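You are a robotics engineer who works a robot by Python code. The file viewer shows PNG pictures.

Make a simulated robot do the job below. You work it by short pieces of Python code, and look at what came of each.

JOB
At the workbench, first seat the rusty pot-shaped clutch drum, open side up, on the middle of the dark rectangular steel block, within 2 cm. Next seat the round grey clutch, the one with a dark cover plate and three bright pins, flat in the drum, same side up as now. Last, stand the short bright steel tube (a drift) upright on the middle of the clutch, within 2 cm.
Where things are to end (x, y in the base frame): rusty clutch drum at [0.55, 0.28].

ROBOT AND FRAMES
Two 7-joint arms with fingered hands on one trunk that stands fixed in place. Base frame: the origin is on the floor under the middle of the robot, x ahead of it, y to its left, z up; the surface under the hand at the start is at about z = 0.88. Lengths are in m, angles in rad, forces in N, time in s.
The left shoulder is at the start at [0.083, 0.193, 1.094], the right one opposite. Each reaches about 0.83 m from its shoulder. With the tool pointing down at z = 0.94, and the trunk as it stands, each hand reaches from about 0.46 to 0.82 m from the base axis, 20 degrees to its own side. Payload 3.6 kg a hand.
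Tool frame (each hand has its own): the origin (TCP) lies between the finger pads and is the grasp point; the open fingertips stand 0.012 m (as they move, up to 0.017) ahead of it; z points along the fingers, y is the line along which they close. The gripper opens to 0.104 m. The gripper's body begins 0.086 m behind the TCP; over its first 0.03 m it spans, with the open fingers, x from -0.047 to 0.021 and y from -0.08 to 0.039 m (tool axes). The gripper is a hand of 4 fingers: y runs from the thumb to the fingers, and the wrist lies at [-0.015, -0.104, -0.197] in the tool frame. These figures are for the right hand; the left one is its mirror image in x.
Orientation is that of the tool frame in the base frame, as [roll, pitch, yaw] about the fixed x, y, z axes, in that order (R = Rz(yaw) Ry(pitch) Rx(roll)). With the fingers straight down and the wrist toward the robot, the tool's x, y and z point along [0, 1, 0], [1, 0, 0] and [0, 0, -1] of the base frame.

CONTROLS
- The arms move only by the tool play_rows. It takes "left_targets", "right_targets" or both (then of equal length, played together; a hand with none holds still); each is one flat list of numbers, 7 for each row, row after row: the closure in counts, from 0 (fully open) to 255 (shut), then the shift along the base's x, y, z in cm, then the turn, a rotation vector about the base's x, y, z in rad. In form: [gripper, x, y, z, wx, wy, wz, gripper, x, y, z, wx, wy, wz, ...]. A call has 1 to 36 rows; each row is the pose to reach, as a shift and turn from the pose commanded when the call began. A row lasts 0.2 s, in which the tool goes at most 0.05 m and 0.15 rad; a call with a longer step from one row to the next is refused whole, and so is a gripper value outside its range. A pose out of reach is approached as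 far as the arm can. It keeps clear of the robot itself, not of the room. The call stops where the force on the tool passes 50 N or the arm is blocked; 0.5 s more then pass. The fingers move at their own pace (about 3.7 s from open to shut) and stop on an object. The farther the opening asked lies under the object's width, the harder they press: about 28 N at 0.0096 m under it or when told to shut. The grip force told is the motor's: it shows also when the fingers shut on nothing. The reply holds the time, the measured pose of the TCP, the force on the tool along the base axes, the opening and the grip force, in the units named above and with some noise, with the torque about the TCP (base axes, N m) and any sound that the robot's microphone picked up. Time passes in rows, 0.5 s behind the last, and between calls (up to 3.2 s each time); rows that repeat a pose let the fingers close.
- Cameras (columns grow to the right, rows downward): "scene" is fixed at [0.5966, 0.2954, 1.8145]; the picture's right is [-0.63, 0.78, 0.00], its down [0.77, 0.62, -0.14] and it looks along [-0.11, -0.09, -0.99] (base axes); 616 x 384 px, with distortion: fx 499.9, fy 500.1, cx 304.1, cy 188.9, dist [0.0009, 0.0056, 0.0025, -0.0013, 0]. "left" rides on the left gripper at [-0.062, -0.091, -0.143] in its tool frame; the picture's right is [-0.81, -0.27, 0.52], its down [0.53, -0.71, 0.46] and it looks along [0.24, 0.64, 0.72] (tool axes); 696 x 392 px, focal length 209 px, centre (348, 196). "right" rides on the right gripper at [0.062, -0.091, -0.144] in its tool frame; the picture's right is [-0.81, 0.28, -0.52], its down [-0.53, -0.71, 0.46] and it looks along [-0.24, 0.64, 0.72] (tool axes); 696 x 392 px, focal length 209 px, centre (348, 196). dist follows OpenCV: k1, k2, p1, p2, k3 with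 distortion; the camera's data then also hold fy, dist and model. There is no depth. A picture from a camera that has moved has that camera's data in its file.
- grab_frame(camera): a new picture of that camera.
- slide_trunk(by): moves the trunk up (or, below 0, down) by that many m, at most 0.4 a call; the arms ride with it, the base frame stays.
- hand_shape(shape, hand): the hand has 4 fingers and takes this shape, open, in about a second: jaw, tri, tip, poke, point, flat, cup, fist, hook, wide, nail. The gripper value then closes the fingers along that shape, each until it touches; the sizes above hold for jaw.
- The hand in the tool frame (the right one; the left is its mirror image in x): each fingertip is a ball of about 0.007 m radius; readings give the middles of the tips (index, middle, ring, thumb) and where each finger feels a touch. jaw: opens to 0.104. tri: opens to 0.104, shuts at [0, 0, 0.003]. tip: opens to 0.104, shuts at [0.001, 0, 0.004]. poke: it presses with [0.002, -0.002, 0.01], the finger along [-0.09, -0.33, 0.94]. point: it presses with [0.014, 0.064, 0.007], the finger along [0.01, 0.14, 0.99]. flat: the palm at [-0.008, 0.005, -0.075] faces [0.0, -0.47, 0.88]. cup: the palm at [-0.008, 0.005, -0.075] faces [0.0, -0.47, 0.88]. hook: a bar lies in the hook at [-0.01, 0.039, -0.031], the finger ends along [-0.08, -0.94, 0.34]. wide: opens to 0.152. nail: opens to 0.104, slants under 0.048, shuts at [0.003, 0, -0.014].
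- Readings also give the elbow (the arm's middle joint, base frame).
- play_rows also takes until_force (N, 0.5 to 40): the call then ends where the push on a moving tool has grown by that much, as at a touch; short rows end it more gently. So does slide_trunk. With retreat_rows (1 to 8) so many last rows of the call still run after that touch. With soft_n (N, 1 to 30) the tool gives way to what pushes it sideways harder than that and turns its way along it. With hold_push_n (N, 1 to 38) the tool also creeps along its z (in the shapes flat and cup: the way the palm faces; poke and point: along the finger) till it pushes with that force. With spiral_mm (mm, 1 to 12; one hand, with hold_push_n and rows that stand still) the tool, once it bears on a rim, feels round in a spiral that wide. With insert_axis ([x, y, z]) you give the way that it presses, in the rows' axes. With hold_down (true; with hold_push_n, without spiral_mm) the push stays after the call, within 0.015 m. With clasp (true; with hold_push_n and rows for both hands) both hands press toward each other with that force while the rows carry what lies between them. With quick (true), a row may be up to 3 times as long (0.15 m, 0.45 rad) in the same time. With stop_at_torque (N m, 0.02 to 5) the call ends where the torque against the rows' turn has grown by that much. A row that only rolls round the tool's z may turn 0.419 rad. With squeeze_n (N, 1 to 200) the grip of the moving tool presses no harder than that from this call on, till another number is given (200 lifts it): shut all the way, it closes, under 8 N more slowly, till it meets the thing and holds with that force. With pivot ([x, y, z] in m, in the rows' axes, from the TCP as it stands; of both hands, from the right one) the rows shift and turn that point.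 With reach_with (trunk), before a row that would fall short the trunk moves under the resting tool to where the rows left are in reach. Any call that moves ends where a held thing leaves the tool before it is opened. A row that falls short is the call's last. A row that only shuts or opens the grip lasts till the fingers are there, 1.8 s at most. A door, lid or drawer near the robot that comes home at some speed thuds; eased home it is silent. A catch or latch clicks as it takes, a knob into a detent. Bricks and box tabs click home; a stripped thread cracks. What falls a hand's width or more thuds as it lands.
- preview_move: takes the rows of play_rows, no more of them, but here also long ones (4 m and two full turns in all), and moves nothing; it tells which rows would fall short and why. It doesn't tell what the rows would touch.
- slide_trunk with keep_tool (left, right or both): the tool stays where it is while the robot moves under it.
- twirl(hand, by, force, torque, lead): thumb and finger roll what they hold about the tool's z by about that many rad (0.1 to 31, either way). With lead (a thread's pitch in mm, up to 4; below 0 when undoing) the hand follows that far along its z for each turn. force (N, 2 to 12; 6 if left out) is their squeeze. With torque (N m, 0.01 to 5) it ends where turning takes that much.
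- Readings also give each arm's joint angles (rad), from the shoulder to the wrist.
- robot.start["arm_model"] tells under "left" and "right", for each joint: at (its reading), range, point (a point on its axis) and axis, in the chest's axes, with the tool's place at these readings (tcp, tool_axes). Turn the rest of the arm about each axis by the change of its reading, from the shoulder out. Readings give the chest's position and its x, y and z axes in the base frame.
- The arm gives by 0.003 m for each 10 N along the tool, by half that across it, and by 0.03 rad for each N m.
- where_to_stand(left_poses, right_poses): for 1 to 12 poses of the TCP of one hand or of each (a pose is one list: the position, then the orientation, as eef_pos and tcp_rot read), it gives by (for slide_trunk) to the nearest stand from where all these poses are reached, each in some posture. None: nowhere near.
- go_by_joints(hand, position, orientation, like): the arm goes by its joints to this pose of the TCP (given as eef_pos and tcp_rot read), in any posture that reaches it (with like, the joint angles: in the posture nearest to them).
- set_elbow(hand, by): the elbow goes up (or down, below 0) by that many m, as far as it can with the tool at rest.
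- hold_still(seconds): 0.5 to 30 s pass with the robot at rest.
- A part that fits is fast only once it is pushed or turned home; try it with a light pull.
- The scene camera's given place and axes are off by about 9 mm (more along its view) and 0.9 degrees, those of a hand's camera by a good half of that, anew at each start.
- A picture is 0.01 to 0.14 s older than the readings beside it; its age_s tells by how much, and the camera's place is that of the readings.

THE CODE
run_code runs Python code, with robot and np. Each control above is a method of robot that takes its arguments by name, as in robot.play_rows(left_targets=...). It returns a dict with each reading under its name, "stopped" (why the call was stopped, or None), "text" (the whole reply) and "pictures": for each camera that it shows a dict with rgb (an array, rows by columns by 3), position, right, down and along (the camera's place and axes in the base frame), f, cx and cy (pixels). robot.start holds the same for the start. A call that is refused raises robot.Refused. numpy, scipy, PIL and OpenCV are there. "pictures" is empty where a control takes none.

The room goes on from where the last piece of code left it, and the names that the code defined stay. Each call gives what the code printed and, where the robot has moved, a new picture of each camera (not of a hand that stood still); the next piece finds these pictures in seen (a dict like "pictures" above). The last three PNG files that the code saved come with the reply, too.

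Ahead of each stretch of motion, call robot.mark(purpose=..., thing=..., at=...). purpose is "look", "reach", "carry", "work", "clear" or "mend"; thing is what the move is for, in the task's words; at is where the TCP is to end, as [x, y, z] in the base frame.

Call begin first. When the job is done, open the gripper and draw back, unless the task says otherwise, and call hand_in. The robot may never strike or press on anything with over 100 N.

Request:
begin()

```text
The code runs in /workdir/runs/start0.
time: 0.0
left_eef_pos: [0.3588, 0.3718, 1.0708]
left_tcp_rot: [-3.141, 0.0, 1.567]
left_contact_force: [-0.4, -0.1, -0.4]
left_moment: [-0.02, -0.03, 0.0]
left_finger_gap: 0.1038
left_gripper_force: 0.0
left_shape: jaw
left_fingertips: [[-0.0062, 0.0583, 0.0026], [0.0108, 0.0585, 0.0042], [0.0276, 0.0602, -0.0001], [0.0008, -0.0593, 0.0014]]
left_joint angles: [0.171, 1.407, 1.243, 2.248, 1.625, -1.766, 0.531]
left_elbow: [0.0821, 0.5057, 1.0657]
right_eef_pos: [0.4578, 0.0096, 1.1371]
right_tcp_rot: [3.141, 0.0, 1.57]
right_contact_force: [0.7, 0.2, 0.0]
right_moment: [0.06, -0.01, 0.0]
right_finger_gap: 0.1036
right_gripper_force: 0.0
right_shape: jaw
right_fingertips: [[0.0063, 0.0589, 0.0028], [-0.011, 0.0591, 0.0047], [-0.0278, 0.0598, 0.0001], [0.0003, -0.0581, 0.0021]]
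right_joint angles: [2.543, 0.339, -1.183, 1.85, -1.726, 1.922, -1.702]
right_elbow: [0.3556, -0.2725, 1.2199]
trunk travel left (down, up): [-0.325, 0.212]
chest position: [0.066, -0.0004, 1.1041]
chest axes: [[0.8386, -0.0003, -0.5448], [0.0004, 1.0, 0.0], [0.5448, -0.0002, 0.8386]]
at 0 s; pictures: scene, right, left
```

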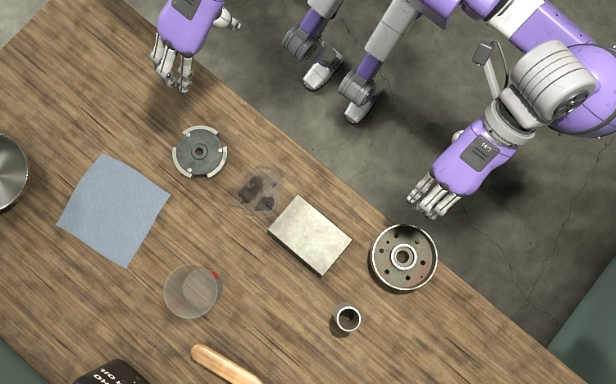

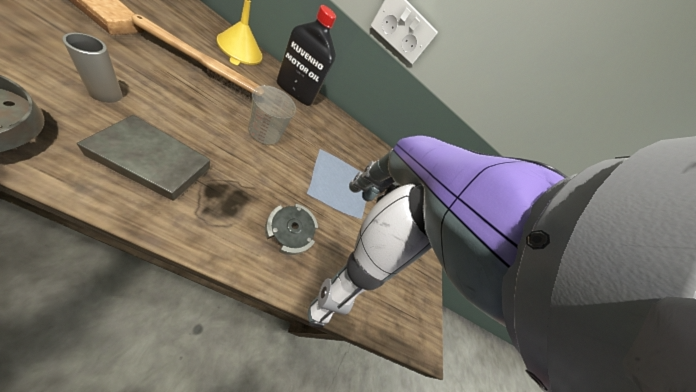

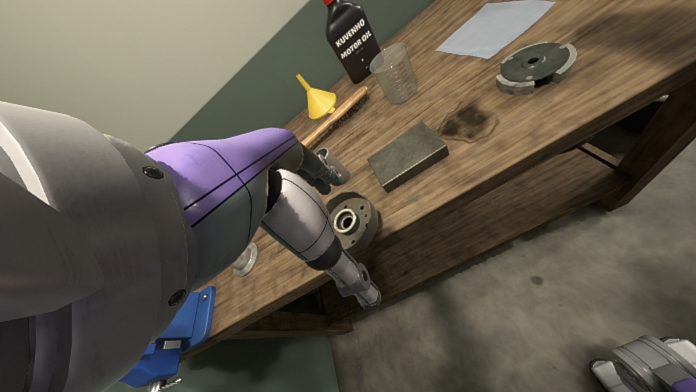

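```python
import cv2
from PIL import Image
print(robot.start.keys())
P=robot.start['pictures']
for k,v in P.items(): print(k,{a:(b if a!='rgb' else b.shape) for a,b in v.items()})
def crop(p,box,s,name):
    im=Image.fromarray(p['rgb']).crop(box); im=im.resize((im.width*s,im.height*s),Image.BICUBIC); im.save(name)
crop(P['scene'],(250,180,460,350),5,'a.png')
crop(P['scene'],(150,105,250,195),10,'b.png')
crop(P['right'],(0,10,340,270),4,'c.png')
print(robot.start['arm_model'])
```

```text
dict_keys(['stopped', 'text', 'time', 'left_eef_pos', 'left_tcp_rot', 'left_contact_force', 'left_moment', 'left_finger_gap', 'left_gripper_force', 'left_shape', 'left_fingertips', 'left_joint angles', 'left_elbow', 'right_eef_pos', 'right_tcp_rot', 'right_contact_force', 'right_moment', 'right_finger_gap', 'right_gripper_force', 'right_shape', 'right_fingertips', 'right_joint angles', 'right_elbow', 'trunk travel left (down, up)', 'chest position', 'chest axes', 'pictures', 'arm_model'])
scene {'position': array([0.5966, 0.2954, 1.8145]), 'right': array([-0.6283,  0.7779,  0.    ]), 'down': array([ 0.7701,  0.622 , -0.142 ]), 'along': array([-0.1105, -0.0892, -0.9899]), 'f': 499.9, 'cx': 304.1, 'cy': 188.9, 'fy': 500.1, 'dist': array([ 0.0009,  0.0056,  0.0025, -0.0013,  0.    ]), 'model': 'radial', 'age_s': 0.028, 'rgb': (384, 616, 3)}
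right {'position': array([0.3648, 0.0739, 1.281 ]), 'right': array([ 0.2739, -0.811 ,  0.517 ]), 'down': array([-0.7129, -0.532 , -0.4569]), 'along': array([ 0.6456, -0.2434, -0.7239]), 'f': 209.2, 'cx': 348.0, 'cy': 196.0, 'age_s': 0.041, 'rgb': (392, 696, 3)}
left {'position': array([0.2664, 0.3093, 1.2158]), 'right': array([-0.2756, -0.81  , -0.5177]), 'down': array([-0.7134,  0.5333, -0.4546]), 'along': array([ 0.6443,  0.2441, -0.7248]), 'f': 209.2, 'cx': 348.0, 'cy': 196.0, 'age_s': 0.03, 'rgb': (392, 696, 3)}
{'left': {'at': [0.17052, 1.40674, 1.24337, 2.24711, 1.62438, -1.76662, 0.53023], 'range': [[-1.15192, 2.96706], [-0.40143, 2.56563], [-2.56563, 2.56563], [0.03491, 2.51327], [-2.86234, 2.86234], [-2.00713, 2.00713], [-3.00197, 3.00197]], 'point': [[0.02, 0.1246, 0.0], [0.02, 0.1926, 0.0], [0.0226, 0.285, -0.0151], [0.0333, 0.5049, -0.0218], [0.0466, 0.4844, 0.0717], [0.0674, 0.3871, 0.2404], [0.1191, 0.3871, 0.2216]], 'axis': [[0.0, -1.0, 0.0], [0.9855, 0.0, 0.1696], [-0.0277, -0.9866, 0.161], [0.987, -0.0525, -0.152], [-0.1062, 0.4969, -0.8613], [-0.1735, -0.8622, -0.476], [-0.9397, 0.0003, 0.3419]], 'slides': [False, False, False, False, False, False, False], 'tcp': [0.2624, 0.372, 0.1318], 'tool_axes': [[0.0007, 1.0, 0.0009], [0.8386, -0.001, 0.5447], [0.5447, 0.0004, -0.8386]]}, 'right': {'at': [2.54207, 0.33772, -1.18316, 1.85022, -1.72561, 1.92161, -1.70222], 'range': [[-1.15192, 2.96706], [-0.40143, 2.56563], [-2.56563, 2.56563], [0.03491, 2.51327], [-2.86234, 2.86234], [-2.00713, 2.00713], [-3.00197, 3.00197]], 'point': [[0.02, -0.1246, 0.0], [0.02, -0.1926, 0.0], [0.0698, -0.2236, 0.0729], [0.182, -0.2705, 0.2566], [0.17, -0.187, 0.3038], [0.1151, -0.0047, 0.3495], [0.1668, -0.0047, 0.3307]], 'axis': [[0.0, -1.0, 0.0], [0.8256, 0.0, -0.5642], [0.5323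, -0.3314, 0.779], [-0.8351, -0.3566, 0.4189], [-0.2804, 0.931, 0.2336], [-0.3389, 0.1317, -0.9315], [0.9397, -0.0003, -0.342]], 'slides': [False, False, False, False, False, False, False], 'tcp': [0.3101, 0.0103, 0.241], 'tool_axes': [[0.0005, 1.0, 0.0005], [0.8386, -0.0007, 0.5447], [0.5447, 0.0002, -0.8386]]}}
at 0 s; pictures: a.png, b.png, c.png
```

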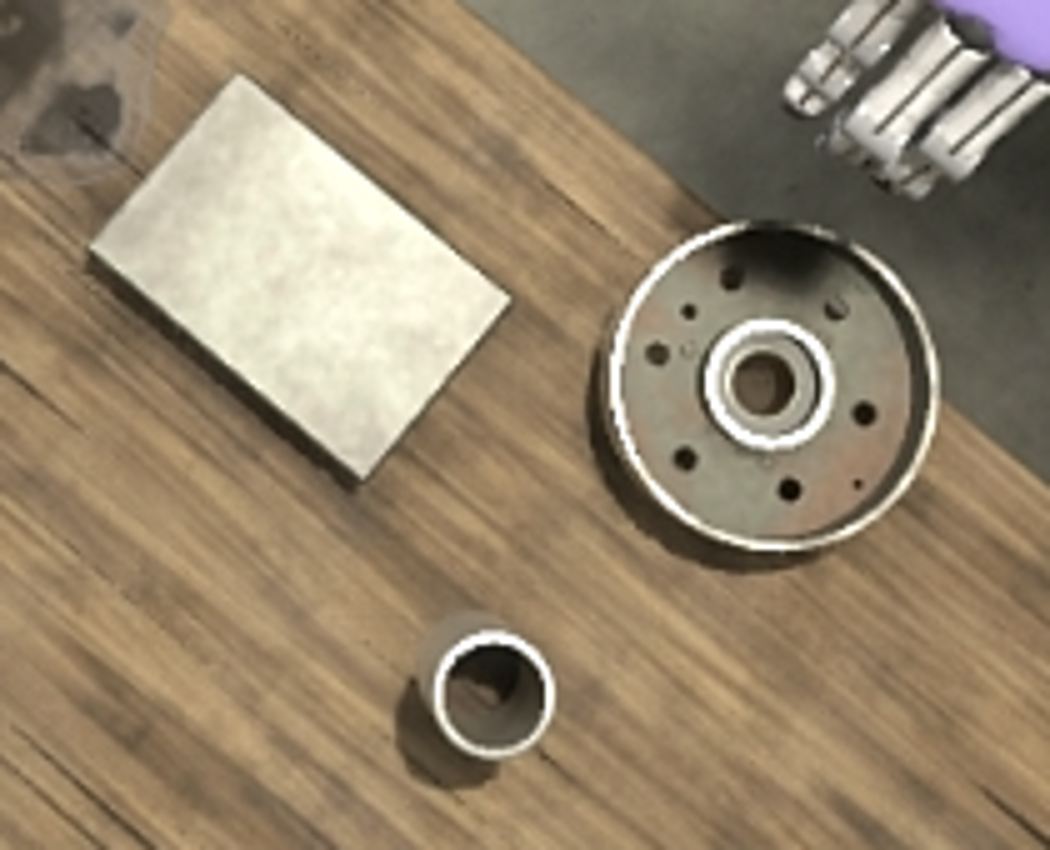

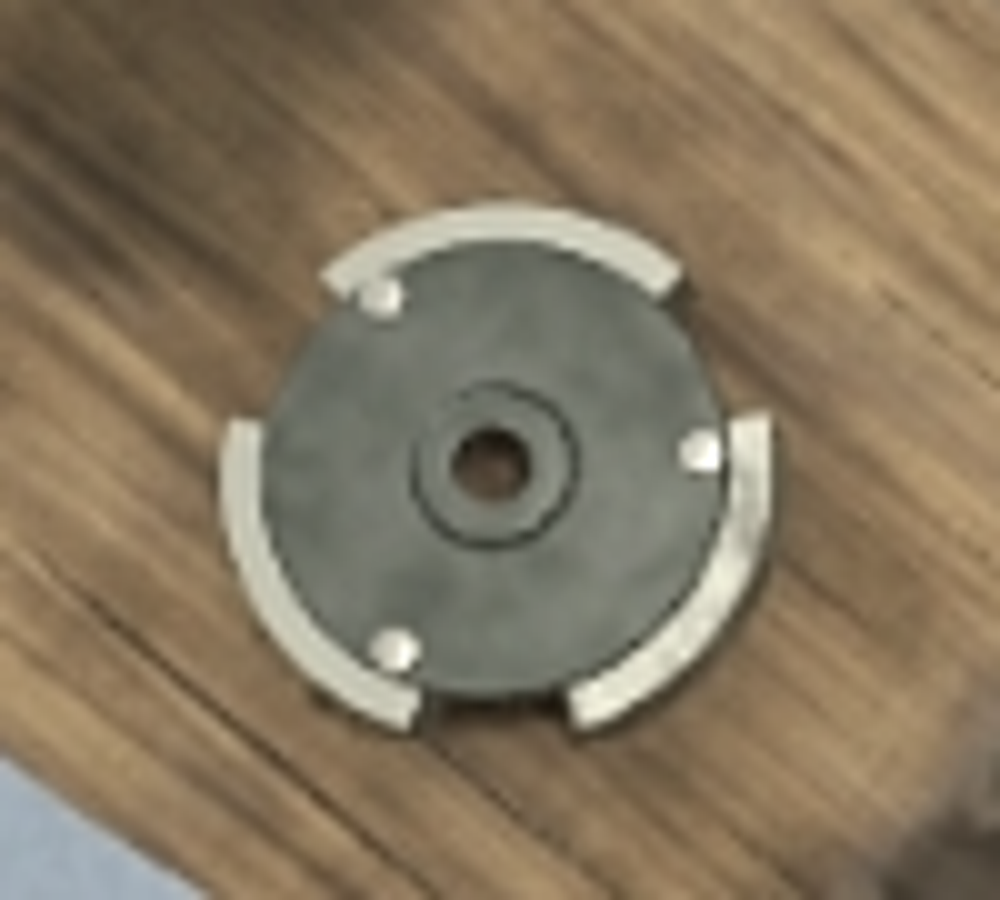

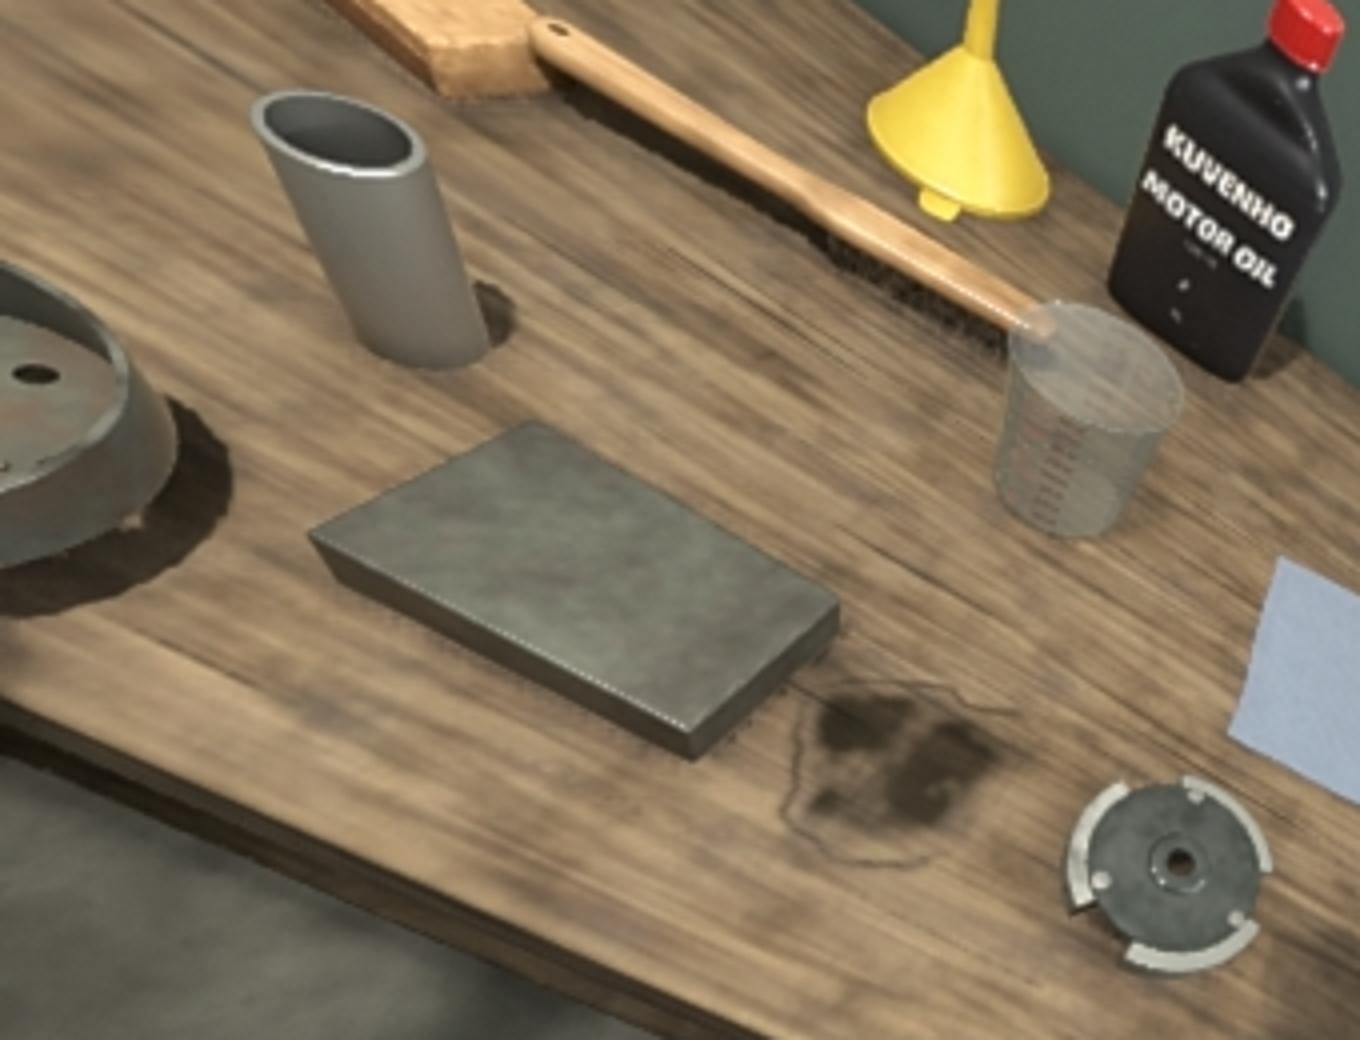

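```python
crop(P['left'],(300,110,460,270),7,'a.png')
crop(P['left'],(480,25,600,115),9,'b.png')
crop(P['right'],(255,190,330,265),13,'c.png')
```

```text
at 0 s; pictures: a.png, b.png, c.png
```

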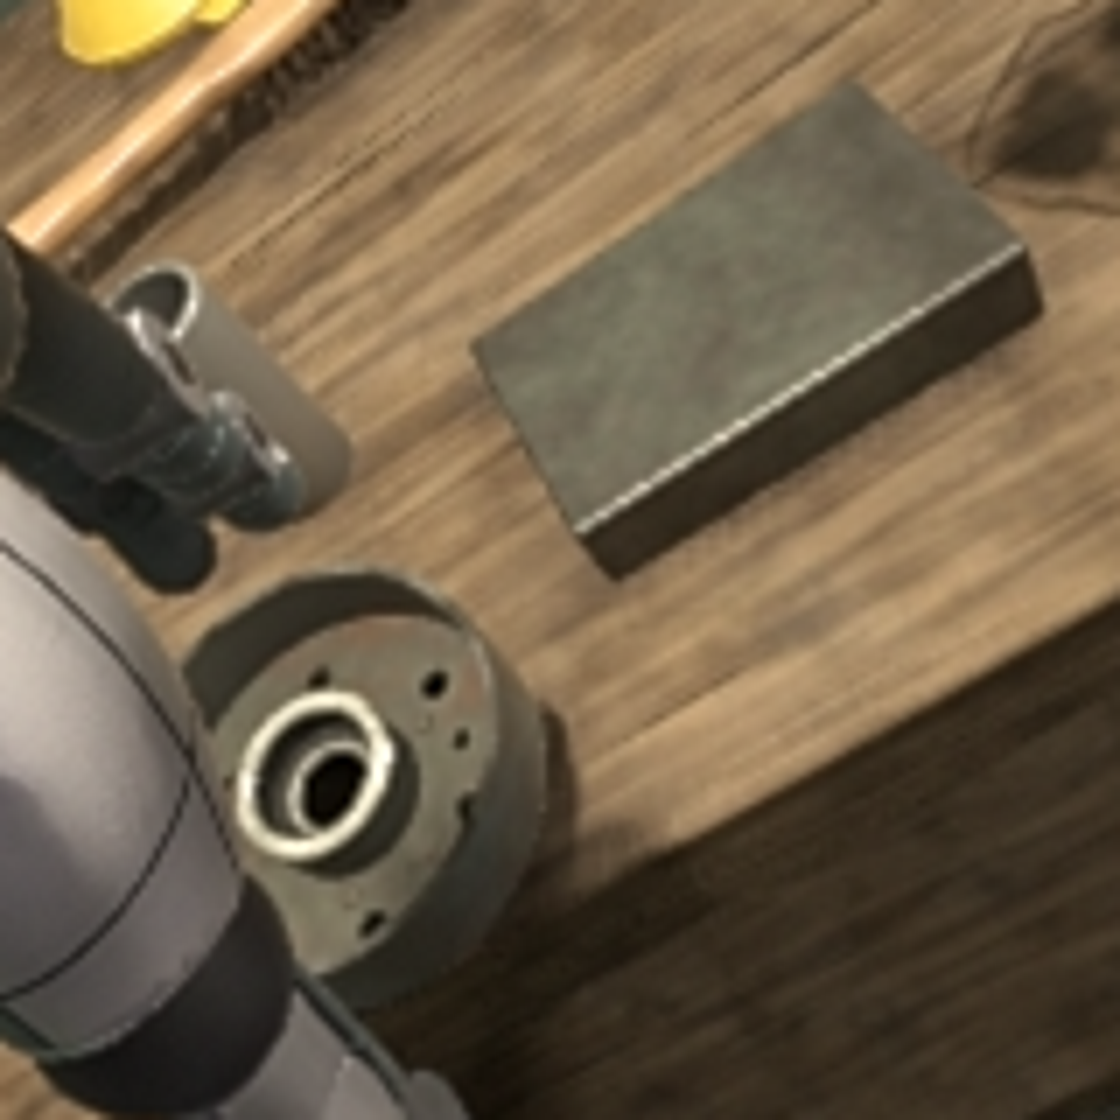

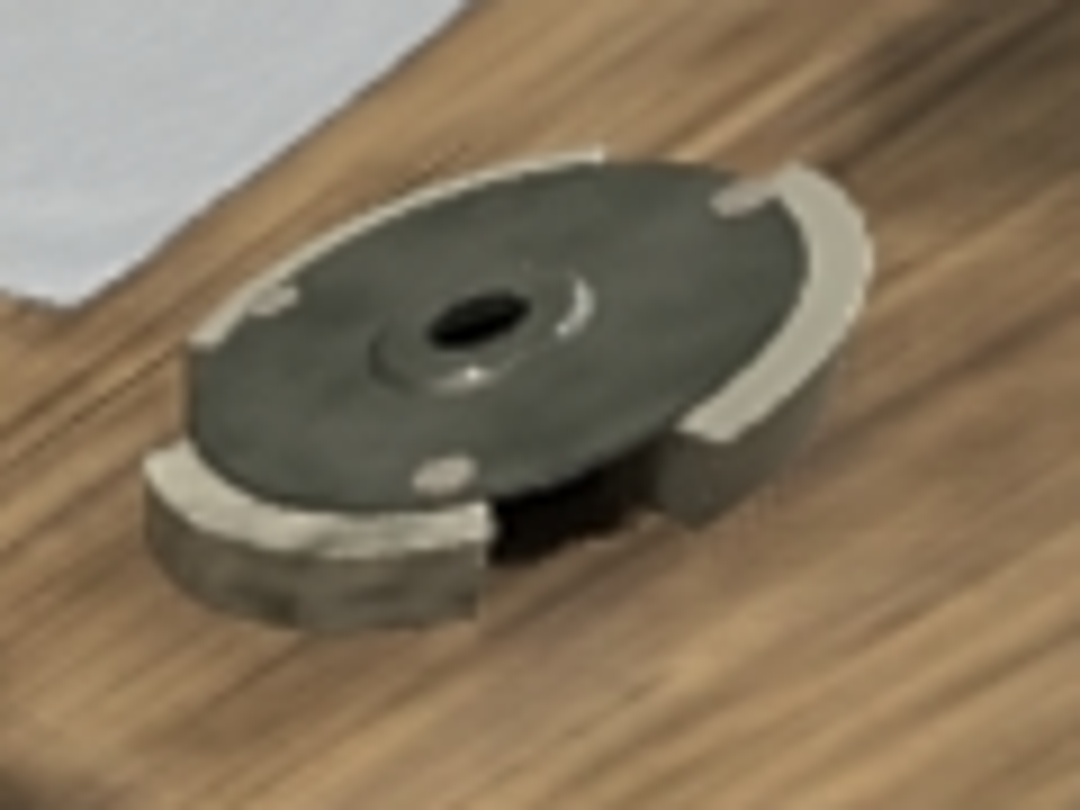

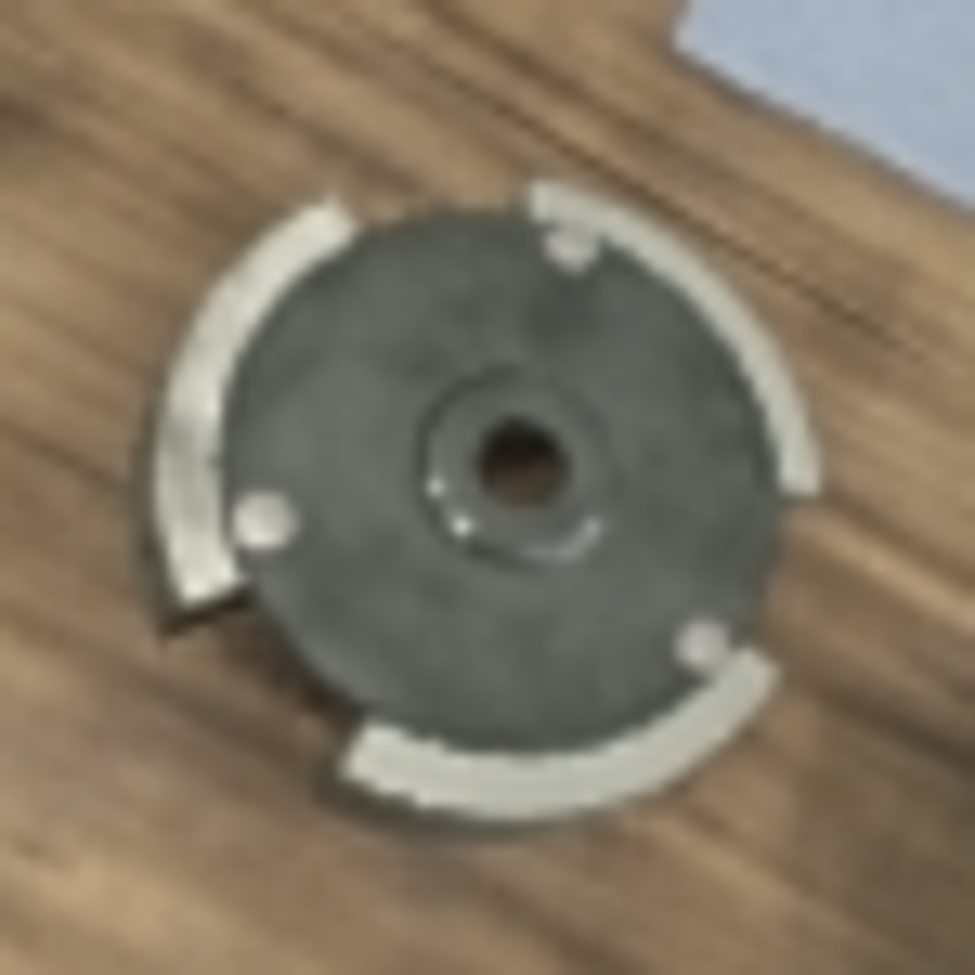

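```python
from scipy.spatial.transform import Rotation as Ro
from scipy.optimize import least_squares
np.set_printoptions(precision=4,suppress=True,linewidth=150)
corr={'scene':np.zeros(6),'left':np.zeros(6),'right':np.zeros(6)}
def campose(p,c):
    R=np.array([p['right'],p['down'],p['along']]).T
    u,s,vt=np.linalg.svd(R);R=u@vt
    return p['position']+R@c[:3], R@Ro.from_rotvec(c[3:]).as_matrix()
def proj(p,c,X):
    o,R=campose(p,c); q=(np.atleast_2d(X)-o)@R
    x=q[:,0]/q[:,2];y=q[:,1]/q[:,2]
    if 'dist' in p:
        k1,k2,p1,p2,k3=p['dist'];r=x*x+y*y;g=1+k1*r+k2*r*r
        x,y=x*g+2*p1*x*y+p2*(r+2*x*x),y*g+p1*(r+2*y*y)+2*p2*x*y
    return np.c_[x*p['f']+p['cx'],y*p.get('fy',p['f'])+p['cy']]
def ray(p,c,uv):
    o,R=campose(p,c)
    K=np.array([[p['f'],0,p['cx']],[0,p.get('fy',p['f']),p['cy']],[0,0,1.]])
    xy=cv2.undistortPoints(np.array(uv,float).reshape(1,1,2),K,p.get('dist',np.zeros(5)))[0,0]
    d=R@np.r_[xy,1];return o,d/np.linalg.norm(d)
def onz(p,c,uv,z):
    o,d=ray(p,c,uv);return o+d*(z-o[2])/d[2]
def T(b,s): return lambda x,y:(b[0]+x/s,b[1]+y/s)
sa=T((250,180),5);sb=T((150,105),10);rc=T((0,10),4);la=T((300,110),7);lb=T((480,25),9);rb=T((255,190),13)
obs={'A':dict(scene=sa(240,73),right=rc(692,732),left=la(1024,246)),
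'B':dict(scene=sa(512,298),right=rc(308,535),left=la(577,533)),
'C':dict(scene=sa(364,481),right=rc(530,420),left=la(470,345)),
'D':dict(scene=sa(90,247),right=rc(840,602),left=la(853,80)),
'Ab':dict(right=rc(693,761),left=la(1044,313)),
'Bb':dict(right=rc(338,583),left=la(617,581)),
'p1':dict(scene=sb(380,298),right=rb(703,645),left=lb(742,199)),
'p2':dict(scene=sb(702,451),right=rb(265,520),left=lb(445,473)),
'p3':dict(scene=sb(396,649),right=rb(572,248),left=lb(270,298)),
'hole':dict(scene=sb(490,464),right=rb(522,462),left=lb(478,320)),
'S1a':dict(scene=sb(322,277),right=rb(779,672),left=lb(797,163)),
'S1b':dict(scene=sb(683,272),right=rb(342,770),left=lb(722,441)),
'S2a':dict(scene=sb(771,411),right=rb(186,606),left=lb(492,535)),
'S2b':dict(scene=sb(582,731),right=rb(332,198),left=lb(144,463)),
'S3a':dict(scene=sb(412,730),right=rb(533,181)),
'S3b':dict(scene=sb(226,421),right=rb(820,492),left=lb(603,150)),
'S2ab':dict(right=rb(165,636),left=lb(474,615)),
'S1bb':dict(right=rb(320,792),left=lb(698,527)),
}
cams=['scene','left','right'];names=list(obs)
def res(v):
    r=[]
    for i,c in enumerate(cams):
        k=1 if c=='scene' else .55
        r+=list(v[6*i:6*i+3]/(.006*k))+list(v[6*i+3:6*i+6]/(.011*k))
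    for j,n in enumerate(names):
        X=v[18+3*j:21+3*j]
        for c,uv in obs[n].items():
            i=cams.index(c); r+=list((proj(P[c],v[6*i:6*i+6],X)[0]-uv)/.4)
    return np.array(r)
v0=np.r_[np.zeros(18),np.tile([.55,.2,.9],len(names))]
s=least_squares(res,v0);print(s.cost)
for i,c in enumerate(cams): corr[c]=s.x[6*i:6*i+6];print(c,corr[c])
pts={n:s.x[18+3*j:21+3*j] for j,n in enumerate(names)}
for n in names: print(n,pts[n])
print(np.mean([pts[k] for k in 'ABCD'],0))
crop(P['scene'],(390,110,510,230),8,'a.png')
crop(P['scene'],(140,0,260,110),8,'b.png')
crop(P['right'],(0,20,140,180),7,'c.png')
```

```text
10.744149354947973
scene [ 0.0009 -0.0012  0.003  -0.0013  0.004  -0.0212]
left [-0.0001  0.0028 -0.002   0.0003  0.001   0.0013]
right [ 0.0022 -0.0025  0.0023 -0.0025  0.0057  0.0045]
A [0.5085 0.2149 0.9094]
B [0.507  0.343  0.9115]
C [0.5906 0.3439 0.9116]
D [0.5911 0.2147 0.91  ]
Ab [0.5074 0.2154 0.8842]
Bb [0.5064 0.3427 0.8847]
p1 [ 0.5534 -0.0134  0.9039]
p2 [0.5368 0.0521 0.9053]
p3 [0.601  0.0335 0.9052]
hole [0.564  0.0239 0.9053]
S1a [ 0.5571 -0.0265  0.9   ]
S1b [0.5127 0.0251 0.9001]
S2a [0.5224 0.0553 0.9007]
S2b [0.5902 0.068  0.8987]
S3a [0.6104 0.0439 0.9006]
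S3b [ 0.5893 -0.0214  0.8983]
S2ab [0.5243 0.0547 0.8819]
S1bb [0.5144 0.0242 0.8817]
[0.5493 0.2791 0.9106]
at 0 s; pictures: a.png, b.png, c.png
```

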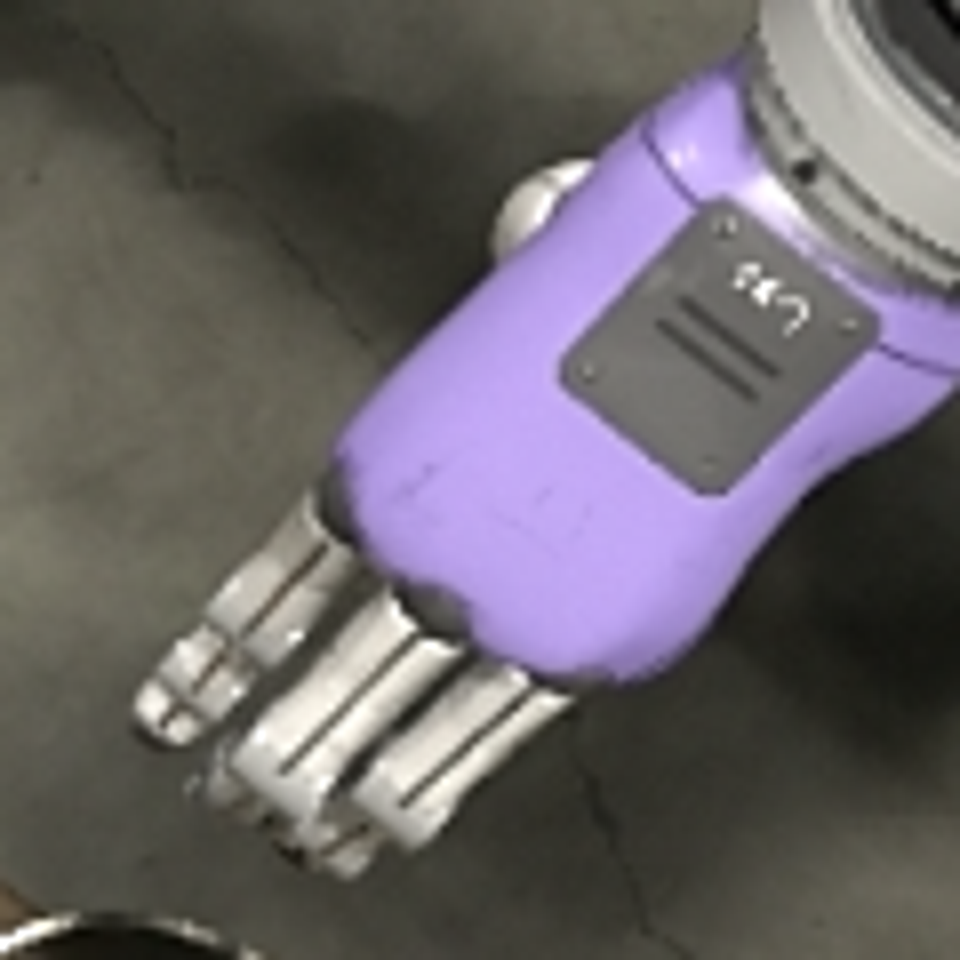

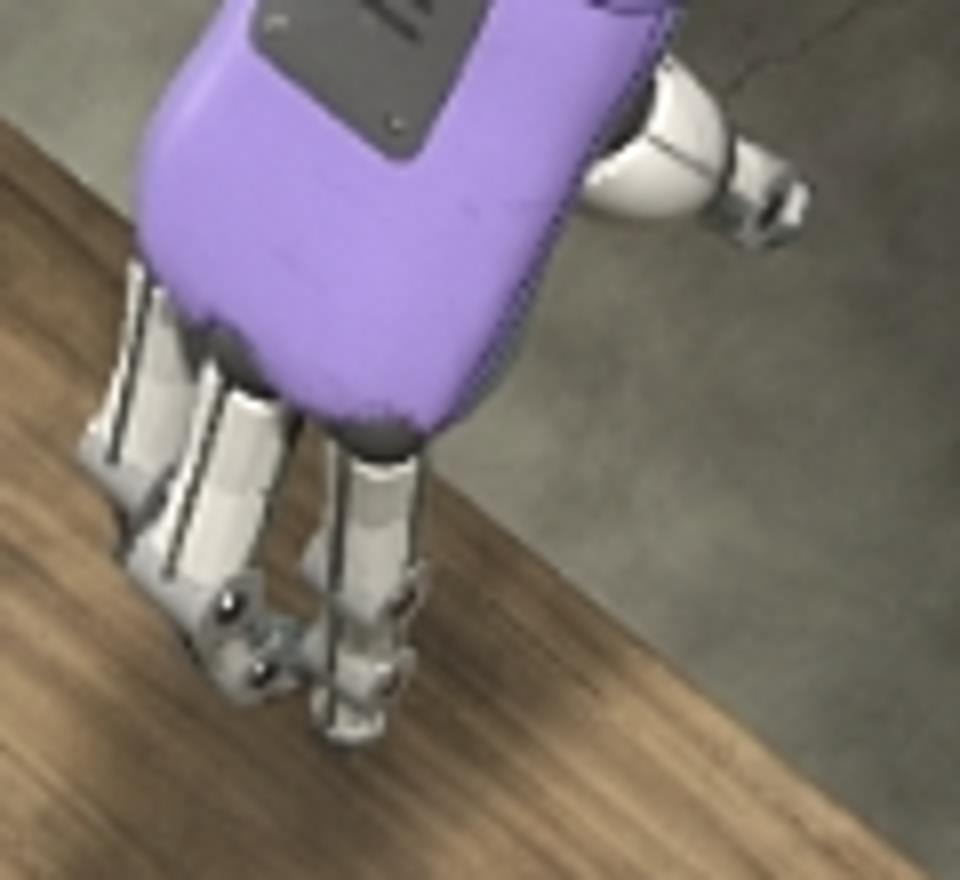

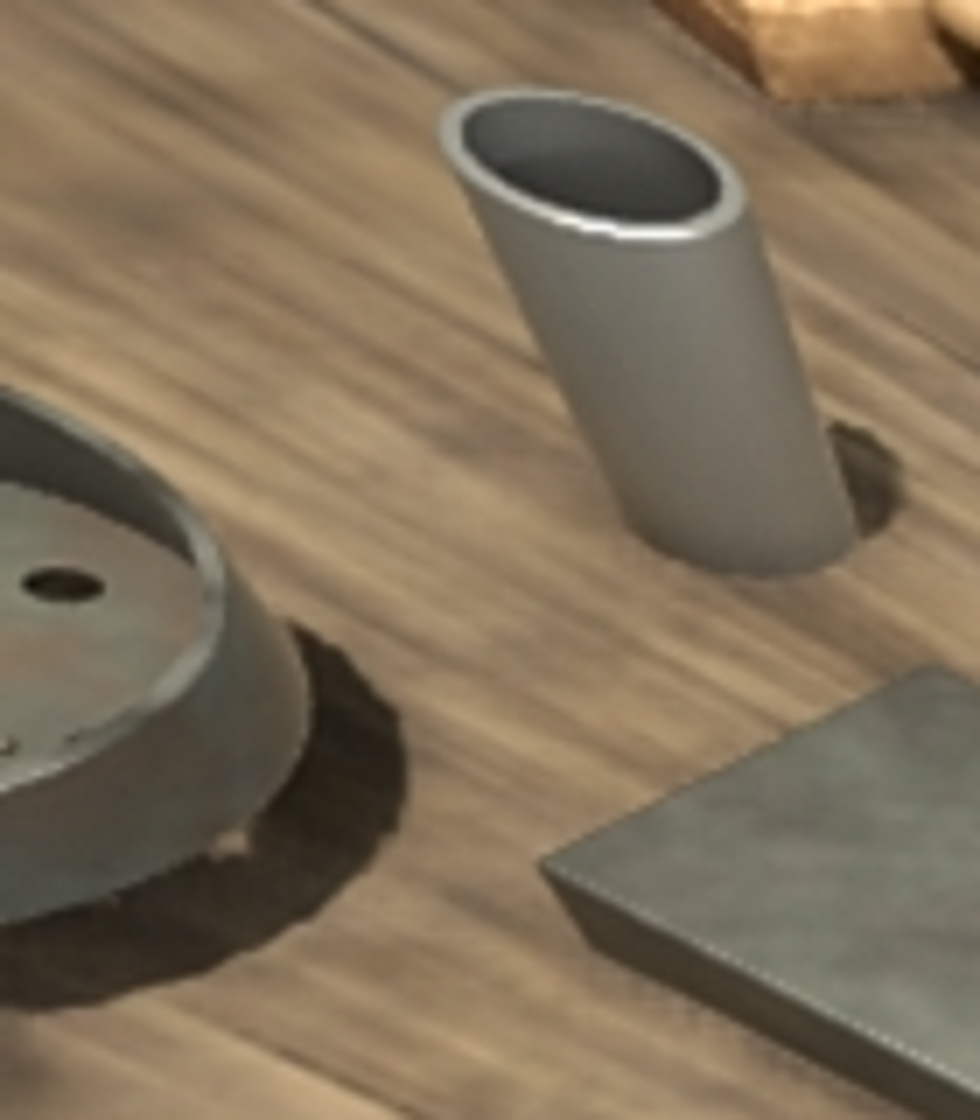

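```python
rd=T((0,20),7)
def fitcirc(data,x0,fix=None,pics=None):
    def r(v):
        out=[]
        for c,uv in data:
            p,cc=(P[c],corr[c]) if isinstance(c,str) else c
            X=onz(p,cc,uv,v[2]); out.append(np.hypot(*(X[:2]-v[:2]))-v[3])
        if fix:
            for i,val in fix.items(): out.append(30*(v[i]-val))
        return np.array(out)
    s=least_squares(r,x0,x_scale=.01);return s.x,np.std(s.fun)
D=lambda c,f,l:[(c,f(*q)) for q in l]
rim=D('scene',sa,[(607,385),(775,219),(941,385),(775,553),(657,267),(893,268),(892,503),(656,503)])+D('left',la,[(350,567),(445,590),(497,680),(497,790),(440,900),(330,980),(250,600)])+D('right',rd,[(0,385),(150,470),(228,590),(160,715),(0,793)])
print('rim',fitcirc(rim,[.48,.43,.94,.06]))
hub=D('scene',sa,[(703,385),(769,318),(835,385),(769,451)])+D('left',la,[(335,690),(393,755),(290,860),(238,800),(270,725),(360,828)])
print('hub',fitcirc(hub,[.48,.43,.94,.02]))
def tri(l):
    A=np.zeros((3,3));b=np.zeros(3);rs=[]
    for c,uv in l:
        p,cc=(P[c],corr[c]) if isinstance(c,str) else c
        o,d=ray(p,cc,uv);M=np.eye(3)-np.outer(d,d);A+=M;b+=M@o;rs.append((o,M))
    X=np.linalg.solve(A,b);return X,[round(np.linalg.norm(M@(X-o)),4) for o,M in rs]
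print('holes',tri([('scene',sa(657,353)),('left',la(433,685))]),tri([('scene',sa(689,312)),('left',la(461,738))]),tri([('scene',sa(685,458)),('left',la(319,677)),('right',rd(62,584))]),tri([('scene',sa(836,309)),('left',la(372,923))]))
c=fitcirc(rim,[.48,.43,.94,.06])[0]
bot=D('right',rd,[(312,710),(270,805),(130,890),(0,925)])+D('left',la,[(547,770),(520,880),(440,970)])
print('bottom',fitcirc(bot,c,{0:c[0],1:c[1],3:c[3]}),fitcirc(bot,c,{0:c[0],1:c[1]}))
dt=D('scene',sa,[(432,695),(494,630),(556,695),(494,760)])+D('right',rd,[(438,135),(530,87),(748,195),(660,240),(540,218),(660,115)])+D('left',la,[(170,260),(200,295)])
d=fitcirc(dt,[.63,.42,.96,.02]);print('drift top',d);d=d[0]
db=D('right',rd,[(640,535),(760,577),(850,545),(700,568)])
print('drift bot',fitcirc(db,d,{0:d[0],1:d[1],3:d[3]}))
cl=D('scene',sb,[(322,277),(500,201),(683,272),(771,411),(772,500),(715,642),(582,731),(412,730),(280,640),(222,480)])+D('right',rb,[(155,460),(225,290),(520,822),(680,775),(730,285)])+D('left',lb,[(873,260),(330,557),(810,370)])
print('clutch',fitcirc(cl,[.56,.02,.9,.05]))
cp=D('scene',sb,[(262,465),(490,240),(727,465),(490,695)])+D('right',rb,[(222,460),(520,752),(460,208),(785,520)])+D('left',lb,[(807,260),(350,512),(660,158)])
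print('plate',fitcirc(cp,[.56,.02,.9,.05]))
ch=D('scene',sb,[(413,465),(495,382),(578,465),(495,547)])
print('boss',fitcirc(ch,[.56,.02,.905,.02],{2:.905}))
cc=fitcirc(cl,[.56,.02,.9,.05])[0]
for n in names:
    if n[0] in 'Sp': q=pts[n]-cc[:3];print(n,np.degrees(np.arctan2(q[1],q[0])).round(1),np.hypot(q[0],q[1]).round(4))
inn=D('scene',sa,[(619,385),(930,385),(775,542),(665,275),(884,495),(665,495)])
print('inner',fitcirc(inn,c,{2:c[2]}))
```

```text
rim (array([0.4734, 0.4303, 0.9357, 0.0575]), np.float64(0.000664342784588143))
hub (array([0.4741, 0.4295, 0.9282, 0.023 ]), np.float64(0.0004428011925391599))
holes (array([0.4891, 0.395 , 0.9131]), [np.float64(0.0002), np.float64(0.0002)]) (array([0.4704, 0.3943, 0.9126]), [np.float64(0.0003), np.float64(0.0003)]) (array([0.5118, 0.4249, 0.9135]), [np.float64(0.0007), np.float64(0.0006), np.float64(0.0002)]) (array([0.436 , 0.4333, 0.9149]), [np.float64(0.0006), np.float64(0.0006)])
bottom (array([0.4734, 0.4303, 0.91  , 0.0575]), np.float64(0.0008903884646141914)) (array([0.4734, 0.4303, 0.9083, 0.0564]), np.float64(0.0008946766744929831))
drift top (array([0.6167, 0.4169, 0.9716, 0.0207]), np.float64(0.0005352647775229553))
drift bot (array([0.6167, 0.4169, 0.8848, 0.0207]), np.float64(0.0005604346829072188))
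clutch (array([0.5637, 0.0241, 0.8998, 0.0513]), np.float64(0.0006440593185041437))
plate (array([0.5639, 0.0239, 0.9027, 0.0433]), np.float64(0.00047456691108359176))
boss (array([0.5632, 0.0242, 0.905 , 0.0154]), np.float64(0.00016579760670883503))
p1 -105.3 0.0388
p2 133.7 0.0389
p3 14.2 0.0385
S1a -97.4 0.0509
S1b 178.8 0.0509
S2a 142.8 0.0517
S2b 58.9 0.0514
S3a 23.1 0.0508
S3b -60.6 0.0522
S2ab 142.0 0.0499
S1bb 179.8 0.0493
inner (array([0.4741, 0.4303, 0.9357, 0.0536]), np.float64(0.0005253591791452879))
at 0 s; pictures: none, as the robot has not moved
```

```python
from scipy.interpolate import PchipInterpolator
last=robot.start
def Rof(r,h): return Ro.from_euler('xyz',r[h+'_tcp_rot'])
def down(yaw_deg=0): return Ro.from_euler('xyz',[np.pi,0,np.pi/2+np.radians(yaw_deg)])
def mkrows(p0,R0,way,R1,g0,g1,step=.03,n=None):
    W=np.vstack([p0]+list(way)); s=np.r_[0,np.cumsum(np.linalg.norm(np.diff(W,axis=0),axis=1)+1e-9)]
    f=PchipInterpolator(s/s[-1],W)
    rv=(R1*R0.inv()).as_rotvec() if R1 is not None else np.zeros(3)
    if n is None: n=int(max(2,np.ceil(1.55*s[-1]/step),np.ceil(1.55*np.linalg.norm(rv)/.12)))
    rows=[]
    for i in range(1,n+1):
        t=i/n;u=t*t*(3-2*t)
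        rows+=[float(g0+(g1-g0)*t)]+list((f(u)-p0)*100)+list(rv*u)
    return [float(x) for x in rows]
def show(r,h):
    global last
    last=r
    print('t',r['time'],'stopped',r['stopped'])
    for k in r:
        if k.startswith(h) or k not in robot.start: print(' ',k,r[k])
pl=np.array(last['left_eef_pos']);pr=np.array(last['right_eef_pos'])
rows=mkrows(pl,Rof(last,'left'),[[.473,.426,1.0],[.473,.426,.922],[.473,.426,.98],[.55,.276,.98],[.55,.276,.95],[.55,.28,1.03],[.617,.417,1.03],[.617,.417,.95],[.617,.417,1.08],[.55,.28,1.08],[.55,.28,1.04]],down(0),0,0,n=36)
print(robot.preview_move(left_targets=rows)['text'])
rows=mkrows(pr,Rof(last,'right'),[[.564,.024,.897]],down(10),0,0,n=8)
rv=rows[-3:]
for q in [[.564,.024,1.0],[.55,.15,1.0],[.55,.28,1.0],[.55,.28,.965]]: rows+=[0]+list((np.array(q)-pr)*100)+rv
print(robot.preview_move(right_targets=rows)['text'])
```

```text
every row is in reach
left fingertips at the last pose, as now bent (base frame): [[0.607, 0.274, 1.038], [0.608, 0.291, 1.037], [0.609, 0.308, 1.041], [0.49, 0.28, 1.039]]
right hand would fall short: row 11, 12 (row 11: the arm would meet the robot's body; short by 0.031 m and 0.0 rad; no clear posture reaches the last pose from here; it does with the tool turned by [0.262, 0.052, 0.0] rad about the base axes; with reach_with the robot looks for a place from which the rows are in reach)
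right fingertips at the last pose, as now bent (base frame): [[0.606, 0.297, 0.962], [0.61, 0.28, 0.961], [0.613, 0.263, 0.965], [0.491, 0.27, 0.964]]
at 0 s; pictures: scene
```

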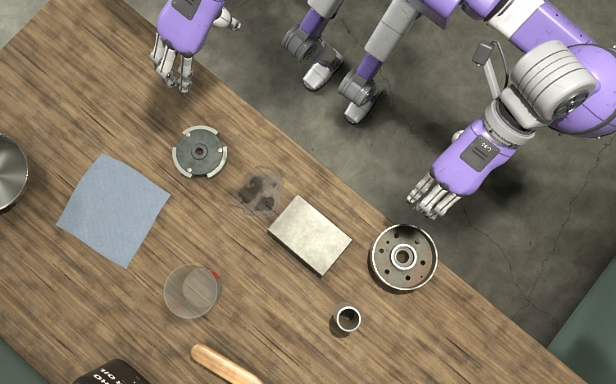

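```python
for y0,y1 in [(10,25),(10,40),(10,55),(10,70)]:
    rows=mkrows(pr,Rof(last,'right'),[[.564,.024,.897]],down(y0),0,0,n=8)
    for q,f in [([.564,.024,1.0],0),([.55,.15,1.0],.5),([.55,.28,1.0],1),([.55,.28,.955],1),([.55,.30,.955],1),([.55,.28,1.03],1)]:
        rows+=[0]+list((np.array(q)-pr)*100)+list((down(y0+(y1-y0)*f)*Rof(last,'right').inv()).as_rotvec())
    print(y0,y1,robot.preview_move(right_targets=rows)['text'])
```

```text
10 25 right hand would fall short: row 11, 12, 13, 14 (row 11: the arm would meet the robot's body; short by 0.011 m and 0.017 rad; no clear posture reaches the last pose from here; it does with the tool turned by [0.244, 0.105, 0.0] rad about the base axes; with reach_with the robot looks for a place from which the rows are in reach)
right fingertips at the last pose, as now bent (base frame): [[0.6, 0.311, 1.027], [0.608, 0.296, 1.026], [0.615, 0.28, 1.03], [0.496, 0.256, 1.029]]
10 40 right hand would fall short: row 13, 14 (row 13: the arm would meet the robot's body; short by 0.013 m and 0.0 rad; another posture of the arm reaches the last pose; with reach_with the robot looks for a place from which the rows are in reach)
right fingertips at the last pose, as now bent (base frame): [[0.59, 0.323, 1.027], [0.602, 0.31, 1.026], [0.613, 0.297, 1.03], [0.504, 0.243, 1.029]]
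10 55 right hand would fall short: row 13, 14 (row 13: the arm would meet the robot's body; short by 0.009 m and 0.0 rad; another posture of the arm reaches the last pose; with reach_with the robot looks for a place from which the rows are in reach)
right fingertips at the last pose, as now bent (base frame): [[0.578, 0.332, 1.027], [0.592, 0.323, 1.026], [0.606, 0.313, 1.03], [0.516, 0.232, 1.029]]
10 70 right hand would fall short: row 11, 12, 13, 14 (row 11: joint 7 at its end (1 is at the shoulder); short by 0.038 m and 0.157 rad; no clear posture reaches the last pose from here; it does with the tool turned by [0.244, -0.087, 0.0] rad about the base axes; with reach_with the robot looks for a place from which the rows are in reach)
right fingertips at the last pose, as now bent (base frame): [[0.564, 0.337, 1.027], [0.58, 0.332, 1.026], [0.596, 0.327, 1.03], [0.529, 0.225, 1.029]]
at 0 s; pictures: scene
```

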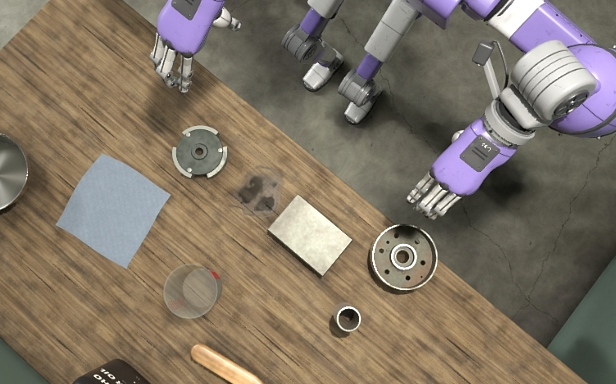

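```python
for y1 in [42,48]:
  for tgt in [[.55,.28],[.545,.288]]:
    rows=mkrows(pr,Rof(last,'right'),[[.564,.024,.897]],down(8),0,0,n=8)
    L=[([.564,.024,.94],0)]+[([.564+(tgt[0]-.564)*f,.024+(tgt[1]-.024)*f,1.0],f) for f in np.linspace(.1,1,10)]+[(tgt+[z],1) for z in (.985,.97,.985,1.0)]
    for q,f in L:
        rows+=[0]+list((np.array(q)-pr)*100)+list((down(8+(y1-8)*f)*Rof(last,'right').inv()).as_rotvec())
    print(y1,tgt,robot.preview_move(right_targets=rows)['text'])
rows=mkrows(pl,Rof(last,'left'),[[.55,.28,1.0]],down(0),0,0,n=6)
for q,f in [([.555,.2,1.0],.3),([.56,.1,1.0],.7),([.564,.024,.96],1),([.564,.024,.897],1)]:
    rows+=[0]+list((np.array(q)-pl)*100)+list((down(-46*f)*Rof(last,'left').inv()).as_rotvec())
print(robot.preview_move(left_targets=rows)['text'])
rr=mkrows(pr,Rof(last,'right'),[pr+[0,-.2,0]],None,0,0,n=6); rr+=rr[-7:]*4
print(robot.preview_move(left_targets=rows,right_targets=rr)['text'])
```

```text
42 [0.55, 0.28] every row is in reach
right fingertips at the last pose, as now bent (base frame): [[0.589, 0.324, 0.997], [0.601, 0.312, 0.996], [0.612, 0.299, 1.0], [0.506, 0.241, 0.999]]
42 [0.545, 0.288] right hand would fall short: row 19, 20, 21, 22, 23 (row 19: the arm would meet the robot's body; short by 0.005 m and 0.017 rad; the last pose is in reach with the trunk moved by -0.05 m; with reach_with the robot looks for a place from which the rows are in reach)
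right fingertips at the last pose, as now bent (base frame): [[0.584, 0.332, 0.997], [0.596, 0.32, 0.996], [0.607, 0.307, 1.0], [0.501, 0.249, 0.999]]
48 [0.55, 0.28] every row is in reach
right fingertips at the last pose, as now bent (base frame): [[0.584, 0.328, 0.997], [0.597, 0.317, 0.996], [0.61, 0.306, 1.0], [0.51, 0.237, 0.999]]
48 [0.545, 0.288] right hand would fall short: row 23 (row 23: the arm would meet the robot's body; short by 0.006 m and 0.0 rad; the last pose is in reach with the trunk moved by -0.05 m; with reach_with the robot looks for a place from which the rows are in reach)
right fingertips at the last pose, as now bent (base frame): [[0.579, 0.336, 0.997], [0.592, 0.325, 0.996], [0.605, 0.314, 1.0], [0.505, 0.245, 0.999]]
every row is in reach
left fingertips at the last pose, as now bent (base frame): [[0.599, -0.022, 0.895], [0.612, -0.01, 0.894], [0.625, 0.001, 0.898], [0.522, 0.067, 0.896]]
every row is in reach
left fingertips at the last pose, as now bent (base frame): [[0.599, -0.022, 0.895], [0.612, -0.01, 0.894], [0.625, 0.001, 0.898], [0.522, 0.067, 0.896]]
right fingertips at the last pose, as now bent (base frame): [[0.515, -0.184, 1.135], [0.516, -0.201, 1.134], [0.516, -0.218, 1.138], [0.398, -0.19, 1.136]]
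at 0 s; pictures: scene
```

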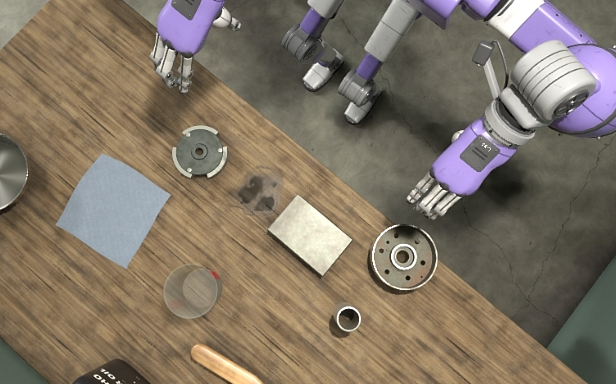

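```python
cmd={'left':[pl.copy(),Rof(robot.start,'left'),0],'right':[pr.copy(),Rof(robot.start,'right'),0]}
def move(h,way,R1=None,g=None,step=.035,n=None,hold=0,**kw):
    p0,R0,g0=cmd[h]; g=g0 if g is None else g
    rows=mkrows(p0,R0,way,R1,g0,g,step,n); rows+=rows[-7:]*hold
    r=robot.play_rows(**{h+'_targets':rows},**kw)
    cmd[h]=[np.array(way[-1],float),R1 if R1 is not None else R0,g]
    show(r,h);return r
robot.mark(purpose='reach',thing='rusty clutch drum',at=[.474,.426,.928])
r=robot.hand_shape(shape='wide',hand='left');print(r['left_fingertips'],r['left_finger_gap'])
r=move('left',[[.445,.413,1.02],[.474,.426,.965]],down(0),g=15)
crop(r['pictures']['left'],(230,100,480,350),4,'a.png')
```

```text
[[-0.0059, 0.0825, -0.0143], [0.0113, 0.0805, -0.011], [0.0272, 0.0797, -0.0129], [0.0001, -0.0832, -0.0151]] 0.1496
t 3.0 stopped None
  left_eef_pos [0.4725, 0.426, 0.9674]
  left_tcp_rot [-3.139, 0.0, 1.567]
  left_contact_force [0.0, -0.2, 0.7]
  left_moment [-0.01, 0.05, 0.01]
  left_finger_gap 0.1456
  left_gripper_force 9.3
  left_shape wide
  left_fingertips [[-0.0067, 0.0781, -0.0117], [0.0112, 0.0785, -0.0104], [0.0272, 0.0797, -0.0129], [0.0002, -0.0768, -0.0097]]
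  left_joint angles [-0.033, 1.499, 0.888, 1.95, 1.408, -1.239, 0.342]
  left_elbow [0.0978, 0.507, 1.0824]
  left joints allow a turn about the tool's z of [2.967, -3.142]
Traceback (most recent call last):
  File "code8", line 12, in <module>
    crop(r['pictures']['left'],(230,100,480,350),4,'a.png')
         ~~~~~~~~~~~~~^^^^^^^^
KeyError: 'left'
at 3 s; pictures: scene, left
```

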